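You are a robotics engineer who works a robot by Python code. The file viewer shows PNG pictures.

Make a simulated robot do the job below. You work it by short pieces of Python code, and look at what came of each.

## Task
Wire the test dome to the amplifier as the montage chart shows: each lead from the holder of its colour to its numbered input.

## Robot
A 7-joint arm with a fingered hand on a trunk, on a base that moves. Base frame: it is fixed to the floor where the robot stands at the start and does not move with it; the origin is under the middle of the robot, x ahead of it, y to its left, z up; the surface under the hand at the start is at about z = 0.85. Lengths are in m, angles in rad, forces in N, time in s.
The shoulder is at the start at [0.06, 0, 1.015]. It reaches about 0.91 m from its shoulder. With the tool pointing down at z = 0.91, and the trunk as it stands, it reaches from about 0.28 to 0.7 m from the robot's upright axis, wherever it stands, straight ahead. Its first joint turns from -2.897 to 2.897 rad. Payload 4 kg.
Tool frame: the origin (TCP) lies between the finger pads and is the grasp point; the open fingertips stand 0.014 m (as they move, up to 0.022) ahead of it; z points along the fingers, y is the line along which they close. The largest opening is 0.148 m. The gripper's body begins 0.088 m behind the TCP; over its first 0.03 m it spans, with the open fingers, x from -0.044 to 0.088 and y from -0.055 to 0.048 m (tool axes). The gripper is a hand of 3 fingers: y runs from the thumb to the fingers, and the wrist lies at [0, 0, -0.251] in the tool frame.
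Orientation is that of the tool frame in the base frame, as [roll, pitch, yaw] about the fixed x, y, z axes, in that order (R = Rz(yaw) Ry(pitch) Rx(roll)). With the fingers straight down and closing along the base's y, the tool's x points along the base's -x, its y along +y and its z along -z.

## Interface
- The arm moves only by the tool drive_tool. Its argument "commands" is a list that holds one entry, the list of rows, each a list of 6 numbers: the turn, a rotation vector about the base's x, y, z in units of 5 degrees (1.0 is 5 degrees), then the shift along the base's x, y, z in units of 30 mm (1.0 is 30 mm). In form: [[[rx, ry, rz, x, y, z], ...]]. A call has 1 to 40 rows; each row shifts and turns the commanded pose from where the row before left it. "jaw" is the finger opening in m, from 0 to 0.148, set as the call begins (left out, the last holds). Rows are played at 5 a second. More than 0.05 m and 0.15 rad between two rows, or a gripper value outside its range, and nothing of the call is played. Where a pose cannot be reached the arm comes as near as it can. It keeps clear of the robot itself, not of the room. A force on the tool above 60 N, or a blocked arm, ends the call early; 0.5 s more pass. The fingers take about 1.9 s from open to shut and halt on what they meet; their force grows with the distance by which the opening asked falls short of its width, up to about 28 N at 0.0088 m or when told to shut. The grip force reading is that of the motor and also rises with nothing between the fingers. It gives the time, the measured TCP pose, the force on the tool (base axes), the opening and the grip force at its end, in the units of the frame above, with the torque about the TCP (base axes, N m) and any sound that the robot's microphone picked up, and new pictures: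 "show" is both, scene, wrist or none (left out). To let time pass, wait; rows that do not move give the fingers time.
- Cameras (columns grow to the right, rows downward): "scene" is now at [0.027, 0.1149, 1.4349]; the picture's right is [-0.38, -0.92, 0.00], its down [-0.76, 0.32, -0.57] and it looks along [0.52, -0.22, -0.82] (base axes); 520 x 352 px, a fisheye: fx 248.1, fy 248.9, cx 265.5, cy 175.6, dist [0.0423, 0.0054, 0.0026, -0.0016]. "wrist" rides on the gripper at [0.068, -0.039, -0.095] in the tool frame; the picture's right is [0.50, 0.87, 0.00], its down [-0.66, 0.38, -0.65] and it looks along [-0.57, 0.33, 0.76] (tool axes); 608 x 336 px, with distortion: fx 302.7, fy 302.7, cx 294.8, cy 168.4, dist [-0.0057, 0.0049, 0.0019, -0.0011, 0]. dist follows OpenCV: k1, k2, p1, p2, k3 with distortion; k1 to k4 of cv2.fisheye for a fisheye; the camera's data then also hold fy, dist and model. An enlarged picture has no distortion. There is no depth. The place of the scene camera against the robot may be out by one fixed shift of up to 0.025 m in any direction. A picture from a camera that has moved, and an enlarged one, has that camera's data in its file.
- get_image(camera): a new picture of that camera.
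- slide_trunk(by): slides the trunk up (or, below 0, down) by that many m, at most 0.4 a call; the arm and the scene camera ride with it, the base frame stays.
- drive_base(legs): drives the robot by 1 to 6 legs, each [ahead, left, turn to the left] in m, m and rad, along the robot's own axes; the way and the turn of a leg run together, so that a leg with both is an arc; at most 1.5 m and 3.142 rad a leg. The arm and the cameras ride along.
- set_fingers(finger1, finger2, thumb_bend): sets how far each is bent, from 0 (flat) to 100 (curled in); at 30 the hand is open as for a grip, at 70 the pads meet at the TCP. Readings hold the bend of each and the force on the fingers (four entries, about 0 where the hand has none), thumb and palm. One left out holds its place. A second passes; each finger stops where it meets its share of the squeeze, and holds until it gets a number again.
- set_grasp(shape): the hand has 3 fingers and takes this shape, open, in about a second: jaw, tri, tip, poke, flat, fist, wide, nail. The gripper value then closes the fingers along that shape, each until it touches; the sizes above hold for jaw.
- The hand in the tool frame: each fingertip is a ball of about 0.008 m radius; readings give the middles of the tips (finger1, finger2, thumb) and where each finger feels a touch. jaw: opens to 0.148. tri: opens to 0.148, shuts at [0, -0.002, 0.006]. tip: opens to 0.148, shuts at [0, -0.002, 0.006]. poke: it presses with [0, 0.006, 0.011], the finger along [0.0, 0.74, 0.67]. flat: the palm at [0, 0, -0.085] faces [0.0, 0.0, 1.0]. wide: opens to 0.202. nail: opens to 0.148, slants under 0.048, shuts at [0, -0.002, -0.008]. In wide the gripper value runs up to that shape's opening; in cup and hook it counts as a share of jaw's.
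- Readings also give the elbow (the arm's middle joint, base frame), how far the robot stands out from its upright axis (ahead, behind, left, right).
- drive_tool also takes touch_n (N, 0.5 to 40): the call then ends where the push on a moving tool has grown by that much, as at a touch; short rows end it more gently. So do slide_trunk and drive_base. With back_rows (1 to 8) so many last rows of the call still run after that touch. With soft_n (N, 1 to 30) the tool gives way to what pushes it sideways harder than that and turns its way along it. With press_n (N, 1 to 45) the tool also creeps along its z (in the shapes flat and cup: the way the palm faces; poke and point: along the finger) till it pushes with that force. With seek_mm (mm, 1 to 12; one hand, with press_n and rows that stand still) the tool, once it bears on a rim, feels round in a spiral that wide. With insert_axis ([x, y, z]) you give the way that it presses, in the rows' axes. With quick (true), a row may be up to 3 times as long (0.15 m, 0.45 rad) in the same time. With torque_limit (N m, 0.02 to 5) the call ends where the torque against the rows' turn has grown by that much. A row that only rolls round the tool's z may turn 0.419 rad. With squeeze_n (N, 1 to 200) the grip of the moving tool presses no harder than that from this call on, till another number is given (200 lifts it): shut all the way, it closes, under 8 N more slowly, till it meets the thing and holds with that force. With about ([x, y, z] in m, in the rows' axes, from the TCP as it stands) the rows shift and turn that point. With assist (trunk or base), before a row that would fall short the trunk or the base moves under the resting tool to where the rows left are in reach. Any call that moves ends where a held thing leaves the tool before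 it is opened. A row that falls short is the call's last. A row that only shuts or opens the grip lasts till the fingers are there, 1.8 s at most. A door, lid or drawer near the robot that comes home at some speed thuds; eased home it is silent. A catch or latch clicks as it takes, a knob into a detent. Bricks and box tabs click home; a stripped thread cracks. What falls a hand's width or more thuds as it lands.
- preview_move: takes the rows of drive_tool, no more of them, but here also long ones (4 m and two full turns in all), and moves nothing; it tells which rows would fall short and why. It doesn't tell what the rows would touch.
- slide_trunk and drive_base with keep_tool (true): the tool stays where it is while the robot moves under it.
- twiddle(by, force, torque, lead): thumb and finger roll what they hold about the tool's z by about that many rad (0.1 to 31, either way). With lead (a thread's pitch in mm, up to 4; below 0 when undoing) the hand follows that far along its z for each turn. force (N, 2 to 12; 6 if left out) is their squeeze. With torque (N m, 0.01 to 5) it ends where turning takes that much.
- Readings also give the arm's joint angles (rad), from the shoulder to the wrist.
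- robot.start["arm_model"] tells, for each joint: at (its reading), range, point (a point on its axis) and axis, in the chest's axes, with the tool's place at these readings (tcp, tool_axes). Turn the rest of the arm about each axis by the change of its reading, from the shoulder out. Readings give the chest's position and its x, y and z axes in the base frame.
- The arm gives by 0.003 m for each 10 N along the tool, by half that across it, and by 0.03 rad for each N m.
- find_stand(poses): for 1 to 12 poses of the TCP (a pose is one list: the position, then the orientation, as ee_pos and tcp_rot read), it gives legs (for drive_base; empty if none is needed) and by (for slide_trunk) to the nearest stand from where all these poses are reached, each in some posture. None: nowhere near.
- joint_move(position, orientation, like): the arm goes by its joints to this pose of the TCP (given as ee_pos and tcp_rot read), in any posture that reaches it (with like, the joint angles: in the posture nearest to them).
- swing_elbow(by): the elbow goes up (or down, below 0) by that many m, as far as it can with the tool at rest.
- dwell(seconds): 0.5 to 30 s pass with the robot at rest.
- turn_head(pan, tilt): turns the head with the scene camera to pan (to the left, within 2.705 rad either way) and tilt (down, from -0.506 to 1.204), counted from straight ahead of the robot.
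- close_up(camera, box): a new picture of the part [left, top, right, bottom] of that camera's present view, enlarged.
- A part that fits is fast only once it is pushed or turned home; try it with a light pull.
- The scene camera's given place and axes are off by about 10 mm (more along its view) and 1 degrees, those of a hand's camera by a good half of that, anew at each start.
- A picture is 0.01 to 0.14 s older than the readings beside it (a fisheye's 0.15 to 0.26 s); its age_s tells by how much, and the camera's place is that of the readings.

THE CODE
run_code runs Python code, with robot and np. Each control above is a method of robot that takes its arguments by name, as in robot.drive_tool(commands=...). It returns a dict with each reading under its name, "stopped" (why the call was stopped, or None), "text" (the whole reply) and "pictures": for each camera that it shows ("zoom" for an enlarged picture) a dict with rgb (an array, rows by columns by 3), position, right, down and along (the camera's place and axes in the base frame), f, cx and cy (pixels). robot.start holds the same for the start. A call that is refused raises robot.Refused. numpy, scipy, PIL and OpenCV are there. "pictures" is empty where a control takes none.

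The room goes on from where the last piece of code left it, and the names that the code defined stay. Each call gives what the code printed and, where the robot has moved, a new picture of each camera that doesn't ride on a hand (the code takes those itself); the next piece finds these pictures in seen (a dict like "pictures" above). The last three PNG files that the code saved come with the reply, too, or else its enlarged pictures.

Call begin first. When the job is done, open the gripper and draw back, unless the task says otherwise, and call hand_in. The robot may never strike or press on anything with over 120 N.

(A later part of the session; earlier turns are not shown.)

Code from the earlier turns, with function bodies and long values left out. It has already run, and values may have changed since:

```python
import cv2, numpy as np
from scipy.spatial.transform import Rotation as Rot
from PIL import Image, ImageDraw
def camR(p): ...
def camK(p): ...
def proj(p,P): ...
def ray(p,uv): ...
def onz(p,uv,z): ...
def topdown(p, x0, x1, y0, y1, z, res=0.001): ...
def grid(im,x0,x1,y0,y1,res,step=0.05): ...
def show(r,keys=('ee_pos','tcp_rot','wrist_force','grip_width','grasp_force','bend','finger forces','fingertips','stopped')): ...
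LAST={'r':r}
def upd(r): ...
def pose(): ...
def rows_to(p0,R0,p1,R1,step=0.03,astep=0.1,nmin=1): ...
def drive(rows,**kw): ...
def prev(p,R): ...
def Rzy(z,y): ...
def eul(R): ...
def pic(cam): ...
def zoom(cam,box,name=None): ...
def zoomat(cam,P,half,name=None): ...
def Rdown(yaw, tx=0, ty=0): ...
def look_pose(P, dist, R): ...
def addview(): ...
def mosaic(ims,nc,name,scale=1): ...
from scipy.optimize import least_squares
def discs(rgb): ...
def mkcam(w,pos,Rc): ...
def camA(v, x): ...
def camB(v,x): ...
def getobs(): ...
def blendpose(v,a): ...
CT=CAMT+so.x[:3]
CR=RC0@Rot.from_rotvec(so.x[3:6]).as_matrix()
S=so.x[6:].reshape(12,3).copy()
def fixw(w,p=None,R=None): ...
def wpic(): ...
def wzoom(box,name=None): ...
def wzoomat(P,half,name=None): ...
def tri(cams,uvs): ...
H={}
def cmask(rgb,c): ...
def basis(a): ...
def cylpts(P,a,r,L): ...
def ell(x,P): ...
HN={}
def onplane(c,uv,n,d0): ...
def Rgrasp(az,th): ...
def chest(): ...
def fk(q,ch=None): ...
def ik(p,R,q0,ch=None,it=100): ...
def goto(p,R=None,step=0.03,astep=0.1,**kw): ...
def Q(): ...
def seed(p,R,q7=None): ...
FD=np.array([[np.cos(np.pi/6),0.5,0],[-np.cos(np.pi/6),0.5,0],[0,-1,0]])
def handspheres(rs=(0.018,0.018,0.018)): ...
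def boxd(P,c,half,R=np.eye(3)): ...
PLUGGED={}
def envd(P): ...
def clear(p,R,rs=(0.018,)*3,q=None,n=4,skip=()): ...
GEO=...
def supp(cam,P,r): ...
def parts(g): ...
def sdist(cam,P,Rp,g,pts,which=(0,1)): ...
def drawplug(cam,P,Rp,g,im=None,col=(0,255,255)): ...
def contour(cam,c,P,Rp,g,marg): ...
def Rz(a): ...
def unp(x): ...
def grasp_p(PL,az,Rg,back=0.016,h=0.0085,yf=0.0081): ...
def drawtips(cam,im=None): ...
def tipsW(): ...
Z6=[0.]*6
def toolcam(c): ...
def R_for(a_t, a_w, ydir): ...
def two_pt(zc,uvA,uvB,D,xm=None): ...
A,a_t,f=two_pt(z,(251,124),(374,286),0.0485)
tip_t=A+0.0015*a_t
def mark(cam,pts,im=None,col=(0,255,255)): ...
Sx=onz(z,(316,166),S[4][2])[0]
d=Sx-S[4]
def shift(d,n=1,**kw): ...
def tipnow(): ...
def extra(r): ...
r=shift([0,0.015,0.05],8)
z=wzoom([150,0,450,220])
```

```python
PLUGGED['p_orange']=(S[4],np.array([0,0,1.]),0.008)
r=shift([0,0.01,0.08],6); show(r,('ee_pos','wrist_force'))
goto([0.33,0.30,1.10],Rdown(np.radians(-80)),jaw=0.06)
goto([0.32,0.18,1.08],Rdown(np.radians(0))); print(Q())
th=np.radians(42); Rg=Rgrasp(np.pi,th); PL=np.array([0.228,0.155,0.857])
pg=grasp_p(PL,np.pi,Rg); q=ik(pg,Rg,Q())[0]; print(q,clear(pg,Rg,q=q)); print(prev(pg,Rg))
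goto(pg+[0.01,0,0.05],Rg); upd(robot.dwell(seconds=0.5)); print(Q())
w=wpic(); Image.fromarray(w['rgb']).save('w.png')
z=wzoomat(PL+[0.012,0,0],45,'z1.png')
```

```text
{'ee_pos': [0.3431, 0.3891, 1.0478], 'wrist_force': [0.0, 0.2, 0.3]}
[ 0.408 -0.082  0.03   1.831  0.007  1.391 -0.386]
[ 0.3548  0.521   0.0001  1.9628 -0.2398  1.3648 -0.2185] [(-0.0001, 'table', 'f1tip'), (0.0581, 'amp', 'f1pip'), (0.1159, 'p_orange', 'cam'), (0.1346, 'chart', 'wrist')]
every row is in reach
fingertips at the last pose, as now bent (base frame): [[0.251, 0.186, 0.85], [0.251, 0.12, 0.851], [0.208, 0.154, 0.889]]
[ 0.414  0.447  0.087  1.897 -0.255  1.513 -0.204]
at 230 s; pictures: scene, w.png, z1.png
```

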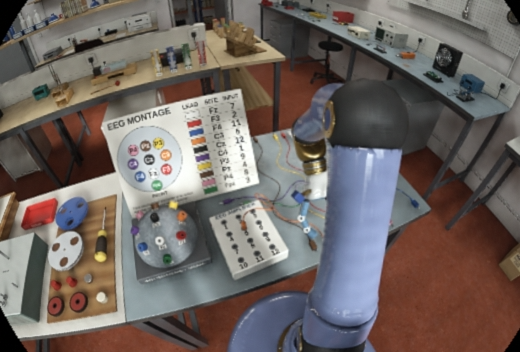

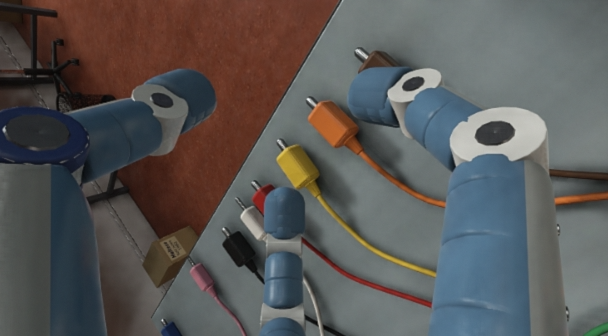

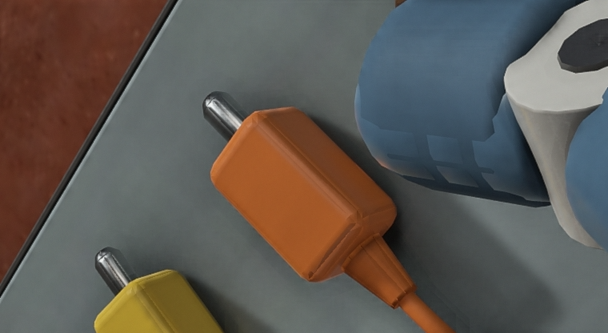

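```python
P0=onz(z,(250,140),0.858)[0]; print(P0)
x=np.r_[P0[:2],np.pi,0.026,0.015,0.015,0.003]
def unp(x):
    g=dict(GEO['thin']); g.update(L=x[3],W=x[4],T=x[5],rc=x[6],pl=0.012,pr=0.0025)
    return np.array([x[0],x[1],0.85+x[5]/2]),Rz(x[2]),g
for marg in (0.004,0.001):
    P,Rp,g=unp(x); pts=contour(z,'orange',P,Rp,g,marg)
    so=least_squares(lambda x:sdist(z,*unp(x),pts),x,loss='cauchy',f_scale=1.5 if marg<0.002 else 10,x_scale=np.r_[0.001,0.001,0.03,[0.001]*4]); x=so.x
print(x*1000,np.median(np.abs(so.fun)))
Image.fromarray(drawplug(z,*unp(x))).save('z1.png')
```

```text
[0.2305 0.1523 0.858 ]
[ 229.8825  152.2912 3129.8455   25.4541   14.4812   15.5114    3.036 ] 0.47476768360758115
at 230 s; pictures: z1.png
```

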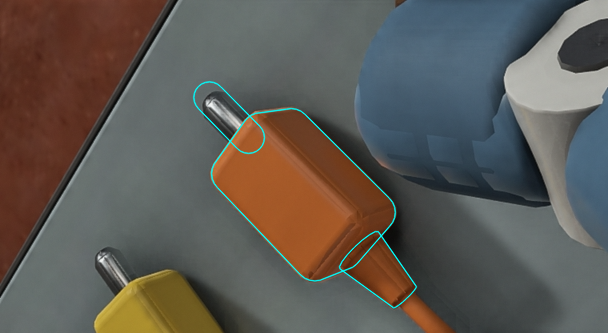

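```python
GEO['thick']=dict(L=0.0258,W=0.015,T=0.015,rc=0.003,r1=0.004,r2=0.0023,Lr=0.010,pl=0.010,pr=0.002)
def fit_table(z,c,kind,P0,az0,zt=0.85):
    g=GEO[kind]; x=np.r_[P0[:2],az0]
    un=lambda x:(np.array([x[0],x[1],zt+g['T']/2]),Rz(x[2]),g)
    for marg,fs in ((0.006,15),(0.002,4),(0.001,1.5)):
        pts=contour(z,c,*un(x),marg)
        so=least_squares(lambda x:sdist(z,*un(x),pts),x,loss='cauchy',f_scale=fs,x_scale=[0.001,0.001,0.03]); x=so.x
    print('fit',c,kind,x,'n',len(pts),'med %.2f'%np.median(np.abs(so.fun)))
    return un(x)[0],x[2]
PL,az=fit_table(z,'orange','thick',P0,np.pi)
def straddle(PL,az,kind,th=42,back=0.018,zt=0.85):
    W=GEO[kind]['W']; Rg=Rgrasp(az,np.radians(th)); yf=(W/2+0.008)*0.577
    pg=grasp_p(PL,az,Rg,back=back,h=0.009+zt-0.85,yf=yf)
    goto(pg+[0,0,0.018],Rg,jaw=W+0.013,step=0.015)
    r=goto(pg+[0,0,0.0005],Rg,step=0.002,touch_n=2.5); print(tipsW()[:2].ravel(),r['finger forces'])
    r=drive([Z6],jaw=W+0.008,squeeze_n=8)
    r=goto(pg+[0,0,-0.0015],Rg,step=0.001,touch_n=2.5); print(tipsW()[:2].ravel(),r['finger forces'])
    return Rg
Rg=straddle(PL,az,'thick')
z1=wzoom([175,60,415,235])
r=upd(robot.set_fingers(finger1=71,finger2=71)); show(r); print(r.get('touch'),tipsW())
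r=shift([0,0,0.02],4); show(r); print(r.get('touch'))
z=wzoom([175,60,415,235])
mosaic([drawplug(z1,PL,Rz(az),GEO['thick']),z['rgb']],2,'z1.png')
```

```text
fit orange thick [0.2296 0.1522 3.1295] n 254 med 0.90
STOPPED stopped in row 7: the force on the tool changed by as much as was asked; the commanded pose now lies on the row's line, as far along as the tool got
[0.2489 0.17   0.8678 0.2503 0.1338 0.8679] [1.7, 0.1, 0.1, 0.0, 0.0, 0.0]
STOPPED stopped in row 3: the force on the tool changed by as much as was asked; the commanded pose now lies on the row's line, as far along as the tool got
[0.2485 0.1681 0.8672 0.2481 0.1348 0.8661] [1.1, 0.0, 0.0, 0.0, 0.1, 0.1]
{'ee_pos': [0.2453, 0.1512, 0.8777], 'tcp_rot': [-2.411, 0.0, 1.558], 'wrist_force': [0.9, 0.0, 1.4], 'grip_width': 0.0143, 'grasp_force': 2.0, 'bend': [66.0, 65.0, 64.0], 'finger forces': [1.7, 2.2, 0.0, 0.0, 0.0, 0.1], 'fingertips': [[0.0122, 0.0059, 0.0074], [-0.0128, 0.0074, 0.0076], [0.0005, -0.0191, 0.0066]], 'stopped': None}
[[0.0068, 0.0085, 0.01], [-0.0072, 0.0088, 0.0104], None] [[0.2449 0.1634 0.8683]
 [0.2456 0.1384 0.8671]
 [0.2267 0.1519 0.8855]]
{'ee_pos': [0.245, 0.1517, 0.8994], 'tcp_rot': [-2.411, 0.0, 1.558], 'wrist_force': [0.5, -1.6, -0.4], 'grip_width': 0.0132, 'grasp_force': 1.4, 'bend': [67.0, 66.0, 64.0], 'finger forces': [1.6, 1.6, 0.1, 0.1, 0.1, 0.0], 'fingertips': [[0.0117, 0.006, 0.0078], [-0.0104, 0.0095, 0.0089], [0.0005, -0.0191, 0.0066]], 'stopped': None}
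[[0.0079, 0.0102, 0.0168], [-0.0072, 0.0128, 0.0169], None]
at 237 s; pictures: scene, z1.png
```

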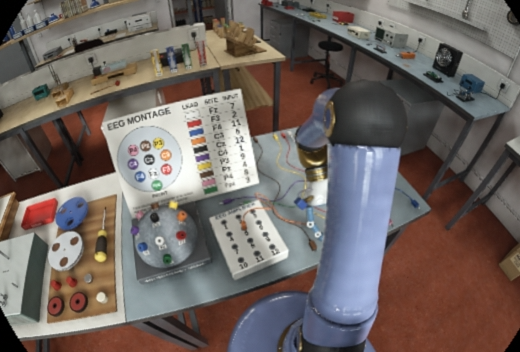

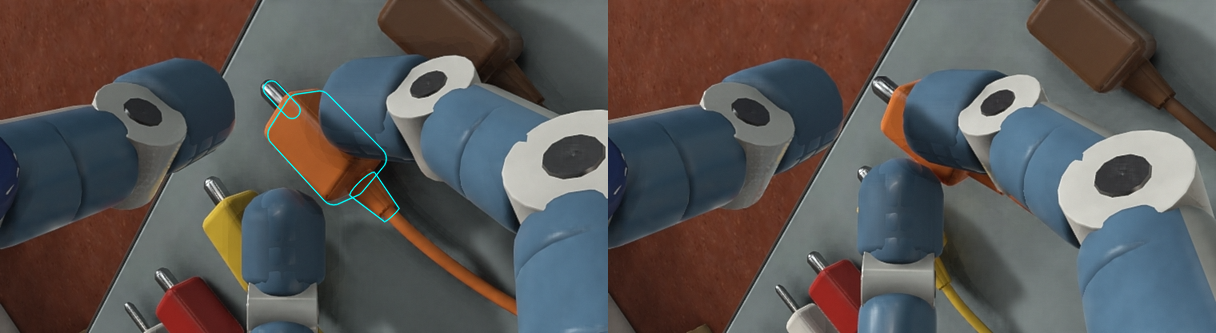

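```python
r=shift([0,0,-0.0195],10,touch_n=2.5); show(r)
r=drive([Z6],jaw=0.034); r=shift([0,0,0.035],5)
r=drive([Z6],jaw=0.06)
z=wzoomat(PL+[0.012,0,0],45)
PL,az=fit_table(z,'orange','thick',PL,az)
Image.fromarray(drawplug(z,PL,Rz(az),GEO['thick'])).save('z1.png')
```

```text
STOPPED stopped in row 10: the force on the tool changed by as much as was asked; the commanded pose now lies on the row's line, as far along as the tool got
{'ee_pos': [0.2447, 0.1505, 0.883], 'tcp_rot': [-2.411, 0.0, 1.558], 'wrist_force': [-0.1, -0.3, 0.9], 'grip_width': 0.0134, 'grasp_force': 2.4, 'bend': [66.0, 67.0, 64.0], 'finger forces': [2.3, 2.2, 0.0, 0.1, 0.1, 0.0], 'fingertips': [[0.0126, 0.0062, 0.0078], [-0.009, 0.0062, 0.0091], [0.0005, -0.0191, 0.0066]], 'stopped': "stopped in row 10: the force on the tool changed by as much as was asked; the commanded pose now lies on the row's line, as far along as the tool got"}
fit orange thick [0.227  0.1511 3.2018] n 271 med 1.12
at 243 s; pictures: scene, z1.png
```

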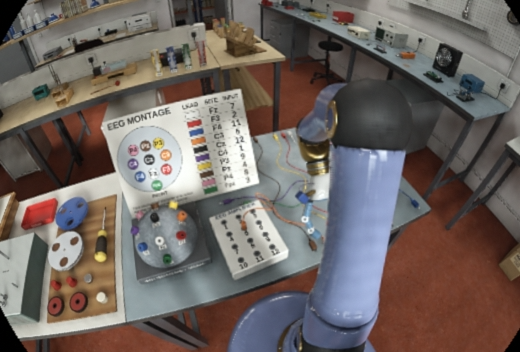

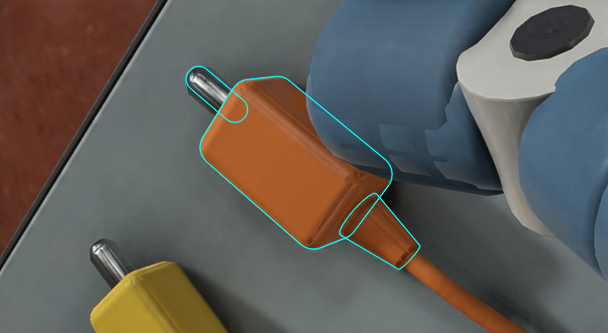

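```python
def touchW():
    p,R=pose(); t=LAST['r'].get('touch')
    return None if t is None else [None if x is None else np.round(p+R@np.array(x),4).tolist() for x in t]
W=0.015; Rg=Rgrasp(az,np.radians(42)); pg=grasp_p(PL,az,Rg,back=0.018,h=0.009,yf=0.009)
goto(pg+[0,0,0.02],Rg,jaw=W+0.015,step=0.015)
r=goto(pg+[0,0,0.0005],Rg,step=0.002,touch_n=2.5); print(tipsW()[:2].ravel(),r['finger forces'],touchW(),r.get('touch'))
z=wzoom([175,40,455,235]); Image.fromarray(drawtips(z,drawplug(z,PL,Rz(az),GEO['thick']))).save('z1.png')
```

```text
STOPPED stopped in row 7: the force on the tool changed by as much as was asked; the commanded pose now lies on the row's line, as far along as the tool got
[0.2435 0.1717 0.8701 0.2468 0.1327 0.8697] [2.0, 0.0, 0.1, 0.0, 0.0, 0.0] [[0.2528, 0.1827, 0.8657], None, None] [[0.0291, 0.02, 0.003], None, None]
at 246 s; pictures: scene, z1.png
```

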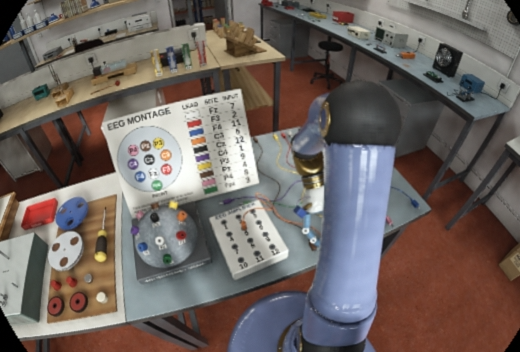

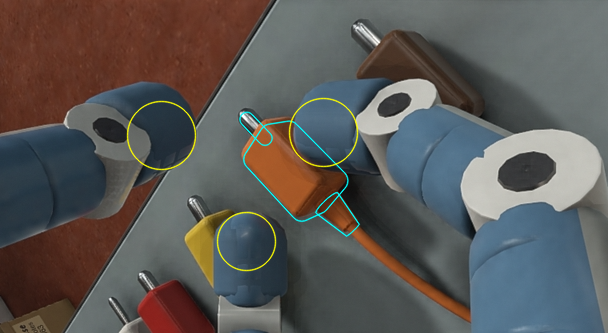

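```python
for j,dz in ((0.036,0.001),(0.042,0.0),(0.049,0.0),(0.056,0.0),(0.062,0)):
    r=drive([[0,0,0,0,0,dz/0.03],Z6],jaw=j); print(tipsW()[:2].ravel(),r['finger forces'],touchW())
r=shift([0,0,0.035],5)
z=wzoom([175,0,455,235]); Image.fromarray(drawtips(z,drawplug(z,PL,Rz(az),GEO['thick']))).save('z1.png')
```

```text
[0.2464 0.1755 0.8685 0.2494 0.1303 0.8674] [2.8, 0.0, 0.1, 0.0, 0.0, 0.0] [[0.2556, 0.188, 0.8635], None, None]
[0.2477 0.1782 0.8667 0.2495 0.1278 0.8672] [4.2, 0.1, 0.1, 0.0, 0.1, 0.0] [[0.2566, 0.1893, 0.8648], None, None]
[0.2486 0.1834 0.8671 0.2513 0.126  0.8674] [1.7, 0.1, 0.0, 0.1, 0.0, 0.0] [[0.2602, 0.1965, 0.8651], None, None]
[0.2489 0.1863 0.8662 0.2529 0.1227 0.8658] [1.8, 0.1, 0.1, 0.0, 0.1, 0.0] [[0.2617, 0.1989, 0.8639], None, None]
[0.2506 0.188  0.8657 0.2532 0.1204 0.8648] [3.0, 0.0, 0.0, 0.1, 0.0, 0.0] [[0.2624, 0.2013, 0.8645], None, None]
at 253 s; pictures: scene, z1.png
```

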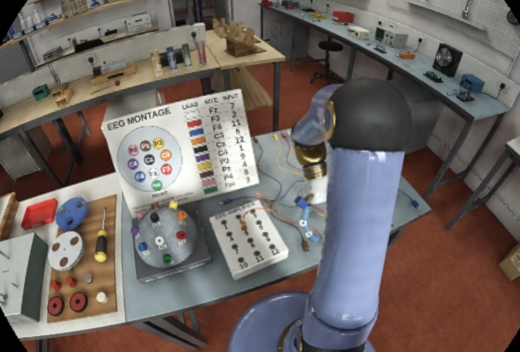

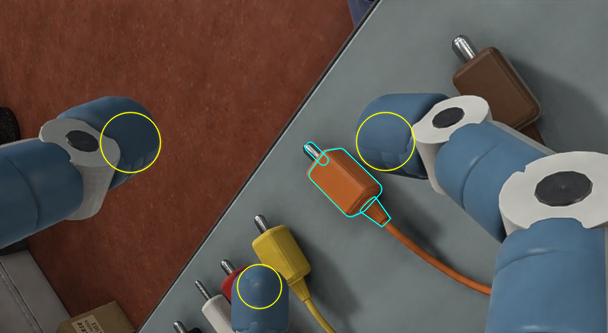

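```python
def straddle(PL,az,kind,th=42,back=0.018,zt=0.85,spread=True):
    W=GEO[kind]['W']; Rg=Rgrasp(az,np.radians(th)); yf=(W/2+0.008)*0.577
    pg=grasp_p(PL,az,Rg,back=back,h=0.009+zt-0.85,yf=yf)
    goto(pg+[0,0,0.02],Rg,jaw=W+0.013,step=0.015)
    r=goto(pg+[0,0,0.0005],Rg,step=0.002,touch_n=2.5); print(tipsW()[:2].ravel(),r['finger forces'],touchW())
    if tipsW()[:2,2].mean()>zt+0.0115: print('NOT DOWN'); return False
    r=drive([Z6],jaw=W+0.008,squeeze_n=10)
    r=goto(pg+[0,0,-0.0015],Rg,step=0.001,touch_n=2.5); print(tipsW()[:2].ravel(),r['finger forces'],touchW())
    return tipsW()[:2,2].mean()<zt+0.0115
ok=straddle(PL,az,'thick')
z1=wzoom([175,60,415,235]); z=z1
if ok:
    r=upd(robot.set_fingers(finger1=72,finger2=72)); show(r); print(r.get('touch'),touchW())
    r=shift([0,0,0.02],4); show(r); print(r.get('touch'))
    z=wzoom([175,60,415,235])
mosaic([drawplug(z1,PL,Rz(az),GEO['thick']),z['rgb']],2,'z1.png')
```

```text
[0.2474 0.1704 0.8578 0.249  0.1333 0.8584] [1.0, 0.7, 0.0, 0.0, 0.1, 0.0] [[0.2443, 0.1664, 0.8494], [0.2456, 0.1354, 0.8497], None]
STOPPED stopped in row 4: the force on the tool changed by as much as was asked; the commanded pose now lies on the row's line, as far along as the tool got
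[0.2451 0.1676 0.8602 0.2467 0.135  0.8602] [1.1, 0.9, 0.0, 0.0, 0.0, 0.0] [[0.241, 0.165, 0.8508], [0.243, 0.1389, 0.8509], None]
{'ee_pos': [0.2435, 0.1518, 0.8699], 'tcp_rot': [-2.409, 0.002, 1.637], 'wrist_force': [-0.3, 0.9, 0.7], 'grip_width': 0.0162, 'grasp_force': 1.3, 'bend': [65.0, 65.0, 64.0], 'finger forces': [1.4, 1.4, 0.0, 0.1, 0.0, 0.1], 'fingertips': [[0.015, 0.0078, 0.0061], [-0.0136, 0.0083, 0.0062], [0.0, -0.02, 0.0059]], 'stopped': None}
[[0.0089, 0.0093, 0.0102], [-0.0082, 0.0094, 0.01], None] [[0.243, 0.1607, 0.8561], [0.2443, 0.1436, 0.8562], None]
{'ee_pos': [0.243, 0.1512, 0.8893], 'tcp_rot': [-2.412, 0.0, 1.64], 'wrist_force': [0.0, 0.2, -0.2], 'grip_width': 0.0155, 'grasp_force': 1.2, 'bend': [65.0, 65.0, 64.0], 'finger forces': [1.2, 1.2, 0.1, 0.1, 0.0, 0.1], 'fingertips': [[0.0137, 0.0079, 0.0068], [-0.0148, 0.0079, 0.0071], [0.0, -0.02, 0.0059]], 'stopped': None}
[[0.0064, 0.0076, 0.0071], [-0.0078, 0.0073, 0.0068], None]
at 260 s; pictures: scene, z1.png
```

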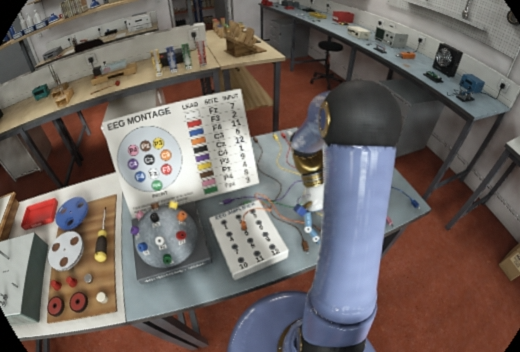

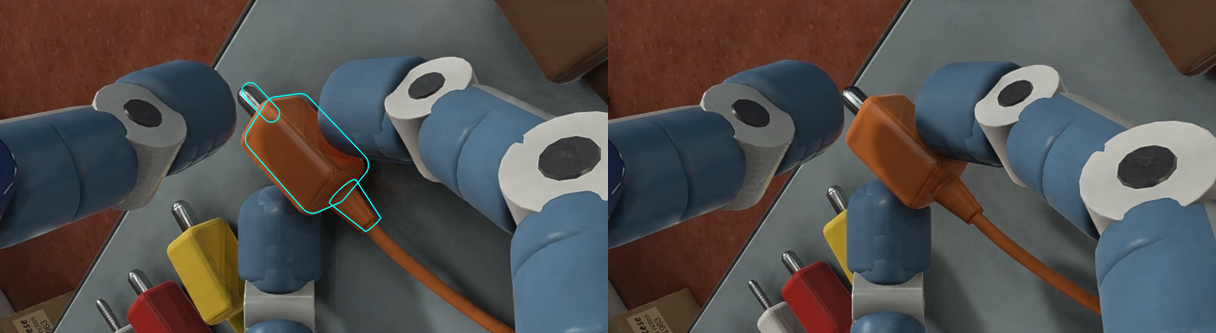

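```python
ims=[]
r=drive([Z6]*3,jaw=0.0,squeeze_n=10); show(r); print(r.get('touch'))
ims.append(drawtips(wzoom([205,70,385,200])))
r=upd(robot.dwell(seconds=3)); show(r); print(r.get('touch'))
z=wzoom([205,70,385,200]); ims.append(z['rgb'])
mosaic(ims,2,'z1.png')
```

```text
{'ee_pos': [0.2429, 0.1513, 0.8892], 'tcp_rot': [-2.406, 0.0, 1.639], 'wrist_force': [-0.4, 0.2, -0.5], 'grip_width': 0.0065, 'grasp_force': 10.2, 'bend': [67.0, 66.0, 71.0], 'finger forces': [8.9, 9.4, 0.0, 0.0, 5.3, 0.0], 'fingertips': [[0.0115, 0.0053, 0.0058], [-0.0144, 0.0064, 0.0058], [0.0002, -0.0054, 0.0035]], 'stopped': None}
[[0.0067, 0.0047, 0.0059], [-0.0084, 0.006, 0.0059], [-0.0003, 0.0003, 0.0067]]
{'ee_pos': [0.243, 0.1513, 0.8892], 'tcp_rot': [-2.408, 0.0, 1.637], 'wrist_force': [-0.2, -0.4, 0.2], 'grip_width': 0.0054, 'grasp_force': 9.9, 'bend': [67.0, 66.0, 71.0], 'finger forces': [11.4, 11.4, 0.1, 0.0, 3.6, 0.0], 'fingertips': [[0.0125, 0.0063, 0.0056], [-0.0138, 0.0069, 0.0058], [0.0003, -0.0052, 0.005]], 'stopped': None}
[[0.0065, 0.0061, 0.0058], [-0.008, 0.0073, 0.0056], [0.0006, -0.0006, 0.0082]]
at 265 s; pictures: scene, z1.png
```

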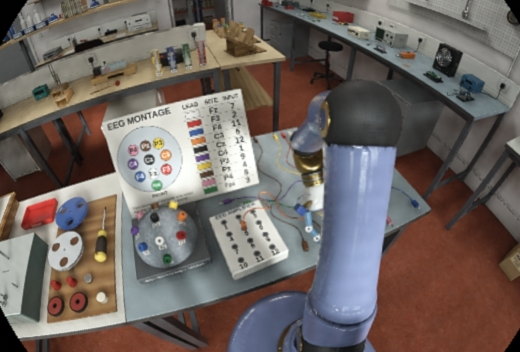

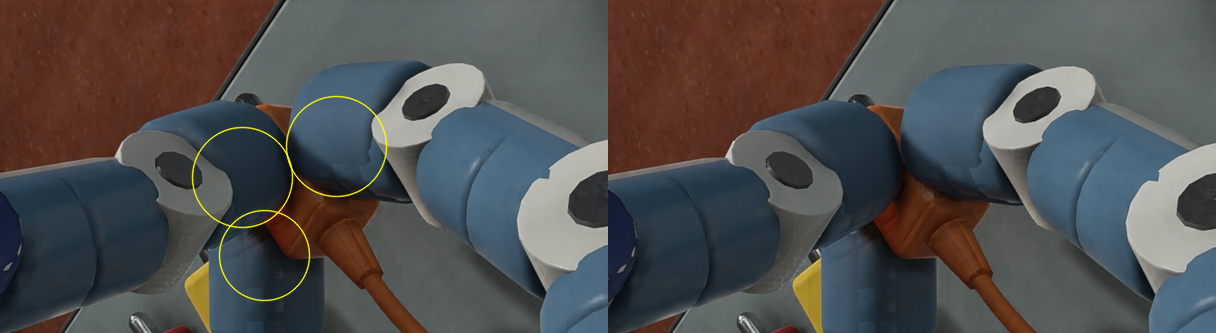

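```python
r=goto([0.25,0.17,0.98],step=0.02)
r=goto([0.27,0.22,1.06],Rdown(np.radians(30)),step=0.02,astep=0.08); show(r)
def fit_hand(z,c,kind,tip_uv=None,phi0=30,vmin=None,verbose=True,rel_uv=None):
    zt=toolcam(z); g=GEO[kind]; ft=np.array(LAST['r']['fingertips']); cpin=(ft[0]+ft[1])/2
    Rb=lambda ph:np.array([[0,-np.sin(ph),np.cos(ph)],[1,0,0],[0,np.cos(ph),np.sin(ph)]]).T
    def un(x):
        Rp=Rb(x[3])@Rot.from_rotvec([0,0,x[4]]).as_matrix()@Rot.from_rotvec([x[5],0,0]).as_matrix()
        return cpin+Rp@x[:3],Rp,g
    x=np.r_[0.016,0,0.003,np.radians(phi0),0,0]
    m=cmask(z['rgb'],c); m=cv2.morphologyEx(m,cv2.MORPH_CLOSE,np.ones((5,5),np.uint8))
    def extra_res(x):
        P,Rp,_=un(x); out=[x[1]/0.0005*3,x[4]/0.08*3,x[5]/0.2*3]
        if tip_uv is not None: out+=list((proj(zt,P+Rp[:,0]*(g['pl']-g['pr']))[0]-tip_uv)*2)
        if rel_uv is not None: out+=list((proj(zt,P-Rp[:,0]*(g['L']+g['Lr']))[0]-rel_uv)*1)
        return np.array(out)
    xs=[0.001]*3+[0.03]*3
    if rel_uv is not None and tip_uv is not None:
        x=least_squares(extra_res,x,x_scale=xs).x
    for marg,fs in ((0.002,4),(0.001,2),(0.0007,1.2)):
        pts=contour(zt,c,*un(x),marg)
        # drop edges made by the thumb or finger 1 standing in front
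        keep=np.ones(len(pts),bool)
        for k in (0,2):
            d=FD[k]; cen=[ft[k]+t*(0.015*d+[0,0,-0.017]) for t in (0.1,0.4,0.7,1.0)]
            for cc in cen:
                keep&=np.linalg.norm(pts-proj(zt,cc)[0],axis=1)>0.0112*zt['f']/((cc-CT)@CR[:,2])
        pts=pts[keep]; d0=sdist(zt,*un(x),pts); px=zt['f']/0.12; pts=pts[d0>-1.5*marg*px]
        def res(x):
            d=sdist(zt,*un(x),pts); d=np.sign(d)*fs*np.sqrt(np.log1p((d/fs)**2))
            return np.r_[d,extra_res(x)]
        so=least_squares(res,x,x_scale=xs); x=so.x
    P,Rp,_=un(x); im=drawplug(zt,P,Rp,g)
    for u,v in pts: im[int(v),int(u)]=(255,255,0)
    if verbose: print('in hand: back %.4f side %.4f off %.4f phi %.1f yaw %.1f roll %.1f'%(*x[:3],*np.degrees(x[3:])),'n',len(pts),'med %.2f'%np.median(np.abs(so.fun)),'extra',np.round(extra_res(x),1),'tip',P+Rp[:,0]*g['pl'],'a',Rp[:,0])
    return P+Rp[:,0]*g['pl'],Rp[:,0],im,(P,Rp)
z=wzoom([235,95,365,195]); Image.fromarray(z['rgb']).save('z1.png'); print(z['f'],z['rgb'].shape)
```

```text
{'ee_pos': [0.2712, 0.2211, 1.0609], 'tcp_rot': [-3.138, -0.001, 2.091], 'wrist_force': [-0.4, -0.1, -0.1], 'grip_width': 0.0064, 'grasp_force': 9.7, 'bend': [67.0, 66.0, 71.0], 'finger forces': [12.3, 12.3, 0.0, 0.0, 2.1, 0.0], 'fingertips': [[0.0125, 0.0063, 0.0056], [-0.0138, 0.0069, 0.0058], [0.0, -0.0061, 0.0043]], 'stopped': None}
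1005.4 (333, 608, 3)
at 269 s; pictures: scene, z1.png
```

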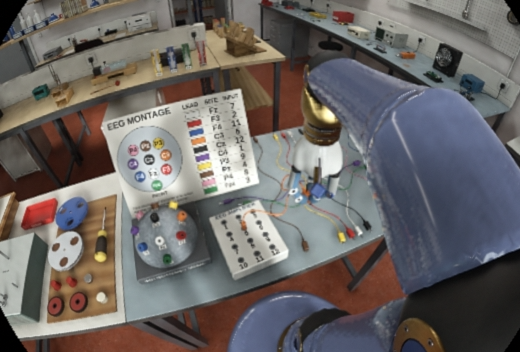

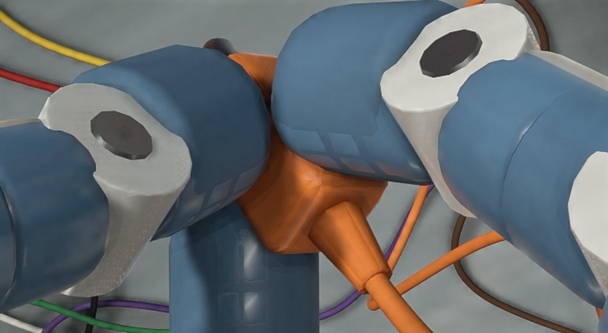

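```python
tip_t,a_t,im,PH=fit_hand(z,'orange','thick',tip_uv=(217,52),rel_uv=(375,279))
Image.fromarray(im).save('z1.png')
Rs=Rzy([0,1,0],[0.75,0,0.65]); ps=np.array([0.30,0.30,1.10])
q=ik(ps,Rs,Q())[0]; print(prev(ps,Rs),clear(ps,Rs,q=q))
r=goto(ps,Rs,step=0.02,astep=0.08); show(r); print(Q())
zs=zoomat('scene',pose()[0],40)
p,R=pose()
Image.fromarray(drawplug(zs,p+R@PH[0],R@PH[1],GEO['thick'])).save('z2.png')
```

```text
in hand: back 0.0194 side -0.0009 off 0.0047 phi 32.6 yaw -1.5 roll 1.7 n 132 med 0.83 extra [-5.6 -1.   0.4 -0.3  0.5  0.4  1.4] tip [-0.0025 -0.0053  0.0329] a [-0.0265 -0.5386  0.8422]
every row is in reach
fingertips at the last pose, as now bent (base frame): [[0.296, 0.305, 1.114], [0.314, 0.305, 1.095], [0.295, 0.303, 1.097]] [(0.1584, 'amp', 'thpip'), (0.164, 'p_orange', 'f2dip'), (0.185, 'table', 'wrist'), (0.2272, 'h_orange', 'f2tip')]
{'ee_pos': [0.2994, 0.2991, 1.1005], 'tcp_rot': [1.566, -0.858, -3.14], 'wrist_force': [0.9, 0.0, 0.3], 'grip_width': 0.0064, 'grasp_force': 9.9, 'bend': [67.0, 66.0, 71.0], 'finger forces': [12.3, 12.6, 0.0, 0.0, 1.4, 0.0], 'fingertips': [[0.0125, 0.0063, 0.0056], [-0.0132, 0.0069, 0.0063], [0.0, -0.0061, 0.0043]], 'stopped': None}
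[ 0.764  0.332  0.047  2.093  0.983  2.011 -1.693]
at 274 s; pictures: scene, z1.png, z2.png
```

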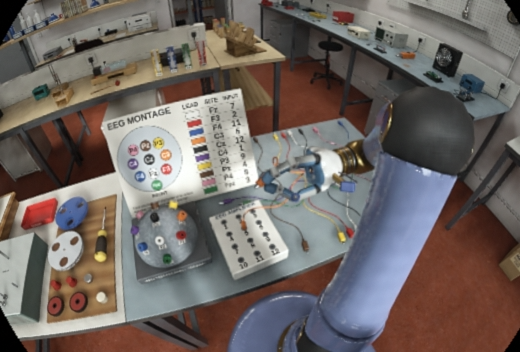

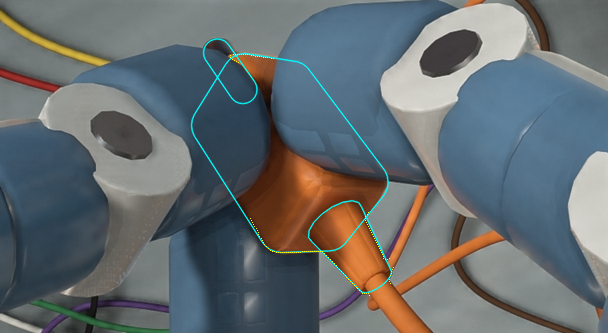

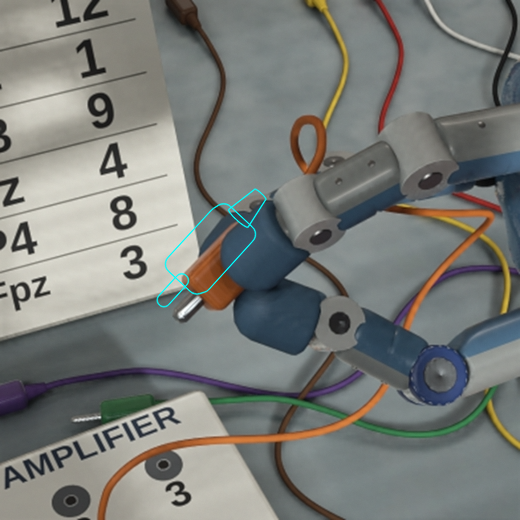

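```python
def insert_pose(P,n,ydir,gap):
    Ri=R_for(a_t,-np.array(n),ydir); return P+gap*np.array(n)-Ri@tip_t,Ri
pi_,Ri=insert_pose(H['orange'],HN['orange'],[0,-1,0],-0.011); q=seed(pi_,Ri,1.5)[0]; print(q,clear(pi_,Ri,rs=(0.014,0.014,0.006),q=q))
goto([0.30,0.30,1.22],Rdown(np.radians(20)),step=0.02,astep=0.08)
goto([0.27,0.38,1.28],Rdown(np.radians(-30)),step=0.02,astep=0.08)
r=goto([0.19,0.50,1.26],Rdown(np.radians(-70)),step=0.02,astep=0.08); show(r,('wrist_force',))
ims=[pic('scene')['rgb']]
r=goto([0.20,0.49,1.04],Rdown(np.radians(-90)),step=0.015,astep=0.08); print(Q())
ims.append(pic('scene')['rgb'])
pi_,Ri=insert_pose(H['orange'],HN['orange'],[0,-1,0],0.03)
r=goto(pi_+[0,0,0.02],Ri,step=0.015,astep=0.08)
pi_,Ri=insert_pose(H['orange'],HN['orange'],[0,-1,0],0.012)
r=goto(pi_,Ri,step=0.01); r=upd(robot.dwell(seconds=0.5)); show(r); print(Q())
mosaic(ims,2,'z3.png')
z=wzoom([215,75,345,175]); Image.fromarray(mark(z,[H['orange']])).save('z1.png')
zs=zoomat('scene',H['orange'],30,'z2.png')
```

```text
[-0.3473  0.2159 -0.      1.8001  0.1826  1.0881  1.8429] [(0.0044, 'h_orange', 'thtip'), (0.0188, 'dome', 'thtip'), (0.0292, 'h_black', 'thdip'), (0.0319, 'h_yellow', 'f1tip')]
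goto err [ 0.0014 -0.003  -0.0047] 0.04551716499669509 ['out of reach, approached as far as the arm can: row 11 (row 11: joint 6 at its end (1 is at the shoulder); short by 0.006 m and 0.035 rad)']
{'wrist_force': [0.6, 0.3, -0.1]}
[-0.328 -0.286  0.363  2.126  0.103  1.292  2.217]
{'ee_pos': [0.3977, 0.4719, 0.9997], 'tcp_rot': [-2.98, 0.012, -0.007], 'wrist_force': [-0.7, -0.3, 1.0], 'grip_width': 0.0065, 'grasp_force': 10.3, 'bend': [67.0, 66.0, 71.0], 'finger forces': [12.5, 12.4, 0.0, 0.0, 1.1, 0.0], 'fingertips': [[0.0125, 0.0063, 0.0056], [-0.0138, 0.0057, 0.0057], [0.0, -0.0061, 0.0043]], 'stopped': None}
[-0.18   0.19   0.159  1.782  0.141  1.133  1.857]
at 294 s; pictures: scene, z3.png, z1.png, z2.png
```

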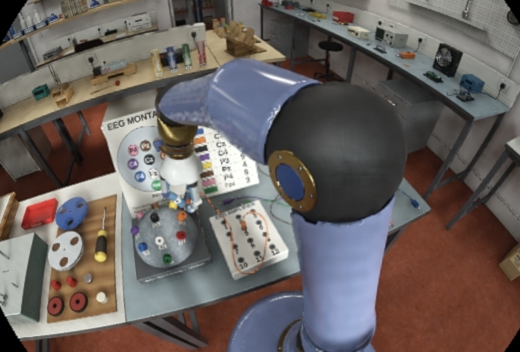

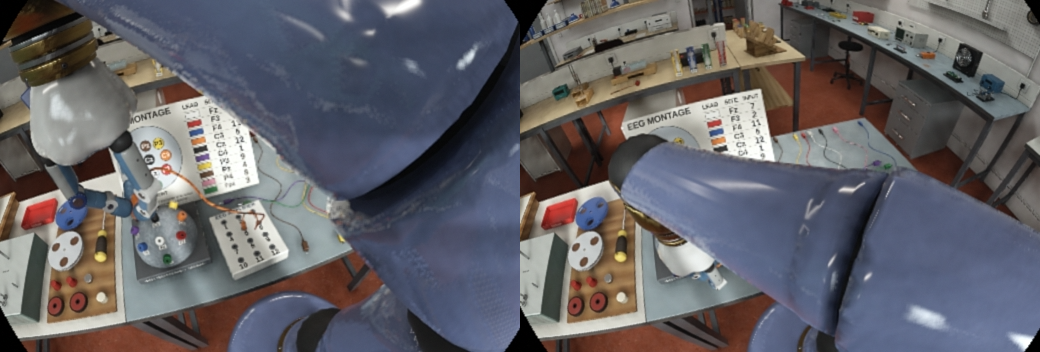

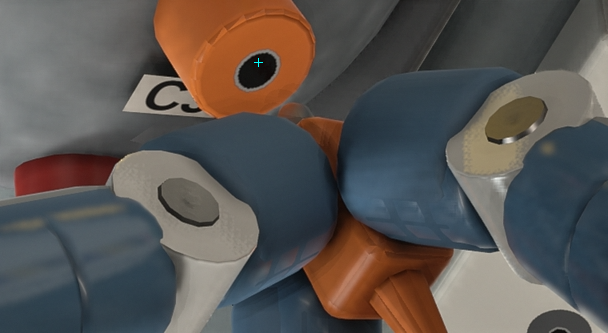

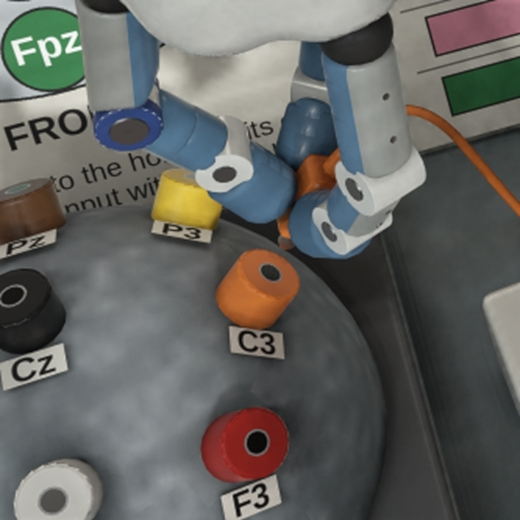

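```python
def onray(cam,uv,P):
    d=ray(cam,uv)[0]; return cam['position']+d*((P-cam['position'])@d)
def heard(r): return [l for l in r['text'].split('\n') if l.startswith('heard')]
def approach(P,n,gap=0.002):
    # from the measured pose, averaged over the two pose sources
    for k in range(2):
        c=wpic(); d=P+gap*n-(c['tp']+c['tR']@tip_t)
        if k==1: d*=0.5
        if np.linalg.norm(d)>0.0003: shift(d,max(1,int(np.linalg.norm(d)/0.004)))
def push(P,n,pl,gap=0.002,fmax=16,verbose=True):
    dep=-gap; snapped=False; log=[]
    while dep<pl+0.009:
        st=0.0015
        r=drive([[0,0,0]+list(map(float,-n*st/0.03)),Z6,Z6]); dep+=st
        F=np.array(r['mean force']); fa=F@n; fl=F-fa*n; meas=-(tipnow()-P)@n
        log.append('%.1f/%.1f:%.1f,%.1f'%(dep*1000,meas*1000,fa,np.linalg.norm(fl)))
        if heard(r): log.append(str(heard(r)))
        if any('snap' in h or 'click' in h for h in heard(r)): snapped=True; break
        if fa>3.5 and meas<0.002: log.append('RIM'); break
        if fa>fmax or r['stopped']: log.append('HIGH'); break
        if np.linalg.norm(fl)>1.8 and meas>0.002: shift(fl/np.linalg.norm(fl)*0.0004)
    print(' '.join(log)); print('F',F,'fingers',r['finger forces'])
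    return snapped
Hx=onray(z,(257,71),H['orange']); print(Hx-H['orange']); n=HN['orange']
approach(Hx,n)
z=wzoom([240,85,340,145]); im=mark(z,[Hx,z['tp']+z['tR']@tip_t])
ok=push(Hx,n,0.010)
z=wzoom([235,95,365,195]); mosaic([im,z['rgb']],2,'z1.png')
zs=zoomat('scene',H['orange'],30,'z2.png')
```

```text
[-0.0011 -0.0005  0.0006]
-0.5/-0.3:0.3,0.4 1.0/3.1:-0.1,0.6 2.5/4.1:1.3,0.5 4.0/4.1:2.1,0.2 5.5/5.1:3.0,0.8 7.0/5.1:4.3,1.3 8.5/7.2:6.4,1.1 10.0/7.2:7.8,1.2 11.5/10.3:6.2,1.9 13.0/10.8:6.4,0.6 ['heard: snap']
F [ 0.09 -3.86  5.2 ] fingers [13.6, 13.7, 0.1, 0.0, 1.3, 0.0]
at 302 s; pictures: scene, z1.png, z2.png
```

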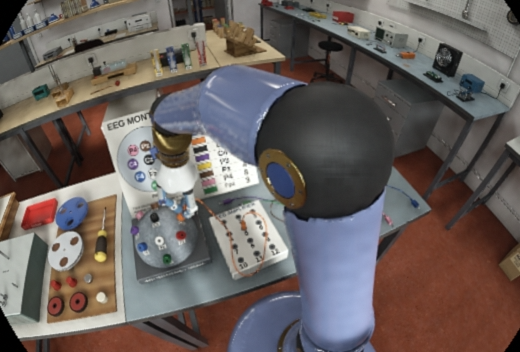

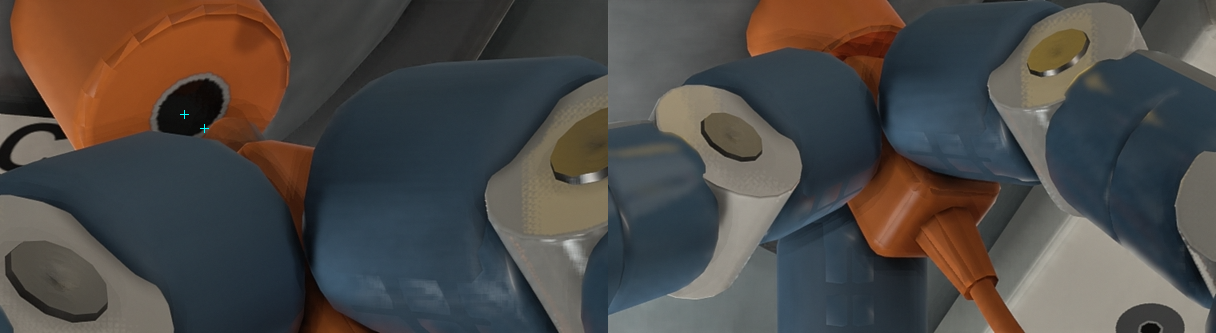

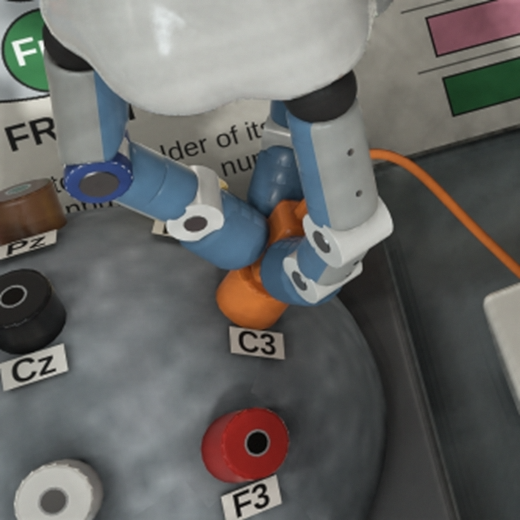

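```python
def release(n,bend=60,pull=True,up=0.05):
    log=[]
    for i in range(8):
        r=drive([[0,0,0]+list(map(float,n*0.001/0.03)),Z6,Z6]); fa=np.array(r['mean force'])@n; log.append(round(float(fa),1))
        if heard(r): log.append(heard(r))
        if fa<(-1.2 if pull else 1.0): break
    print('pull',log)
    if pull: shift(-n*0.0007)
    r=upd(robot.set_fingers(finger1=bend,finger2=bend))
    p,R=pose(); td=-R[:,1]; td=td-n*(td@n); td/=np.linalg.norm(td)
    r=shift(td*0.003+n*0.003,2); 
    r=shift(td*0.008+n*up,int(up/0.006),touch_n=4); print('after',r['wrist_force'],r['finger forces'],heard(r))
release(n)
PLUGGED['e_orange']=(H['orange'],HN['orange'],0.010)
z=wzoom([150,0,450,220]); Image.fromarray(z['rgb']).save('z1.png')
p,R=pose(); r=goto(p+[0,0.02,0.08]); show(r,('wrist_force',))
goto([0.33,0.3,1.17],Rdown(np.radians(-40)),jaw=0.1)
goto([0.40,0.0,1.17],Rdown(np.radians(0)))
r=upd(robot.turn_head(pan=-0.25,tilt=0.92))
zs=zoomat('scene',[0.36,0.37,0.89],75,'z2.png')
```

```text
pull [4.9, 3.8, 1.4, -1.9]
after [0.3, -0.4, -0.1] [0.0, 0.0, 0.1, 0.1, 0.0, 0.0] []
{'wrist_force': [-0.6, -0.8, 0.1]}
goto err [ 0.0007  0.0055 -0.0001] 0.003154146601417282 []
at 317 s; pictures: scene, z1.png, z2.png
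```

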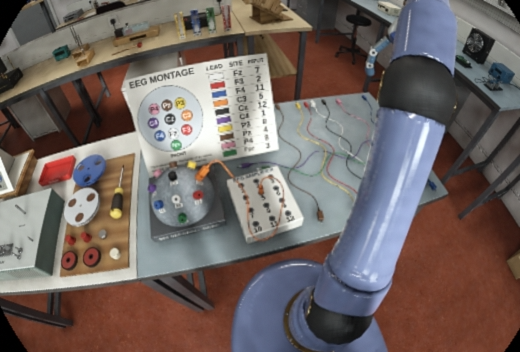

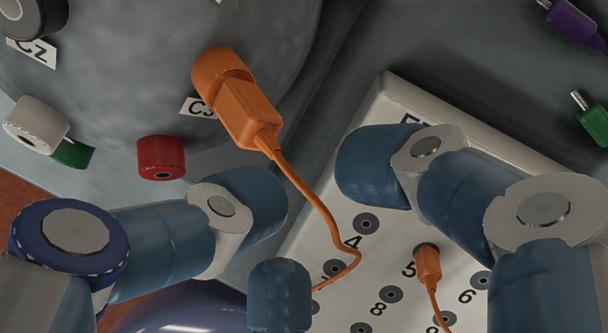

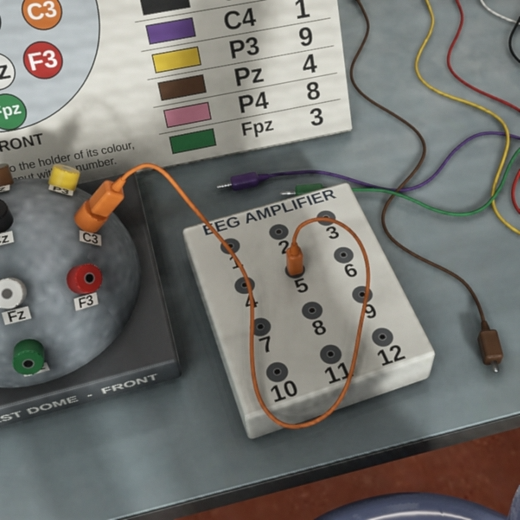

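```python
R=Rdown(np.radians(150),-0.35,0); p=look_pose([0.44,0.33,0.86],0.26,R); print(p,clear(p,R,rs=(0.06,)*3))
q=ik(p,R,Q())[0]; print(q)
goto([0.36,0.1,1.12],Rdown(np.radians(90)),jaw=0.12)
goto(p+[0,0,0.05],R); goto(p,R); upd(robot.dwell(seconds=0.5))
w=wpic(); Image.fromarray(w['rgb']).save('w.png')
z=wzoomat([0.46,0.34,0.856],60,'z1.png')
Image.fromarray(np.array(grid(topdown(w,0.2,0.6,0.1,0.5,0.853,0.0005),0.2,0.6,0.1,0.5,0.0005))).save('td.png')
```

```text
[0.4403 0.2791 0.9871] [(0.0604, 'amp', 'f2tip'), (0.0695, 'chart', 'thtip'), (0.0905, 'p_orange', 'f2tip'), (0.1029, 'table', 'f2tip')]
[-0.1462  0.2743  0.0002  1.7378 -0.3718  1.2067 -2.3241]
at 325 s; pictures: scene, w.png, z1.png, td.png
```

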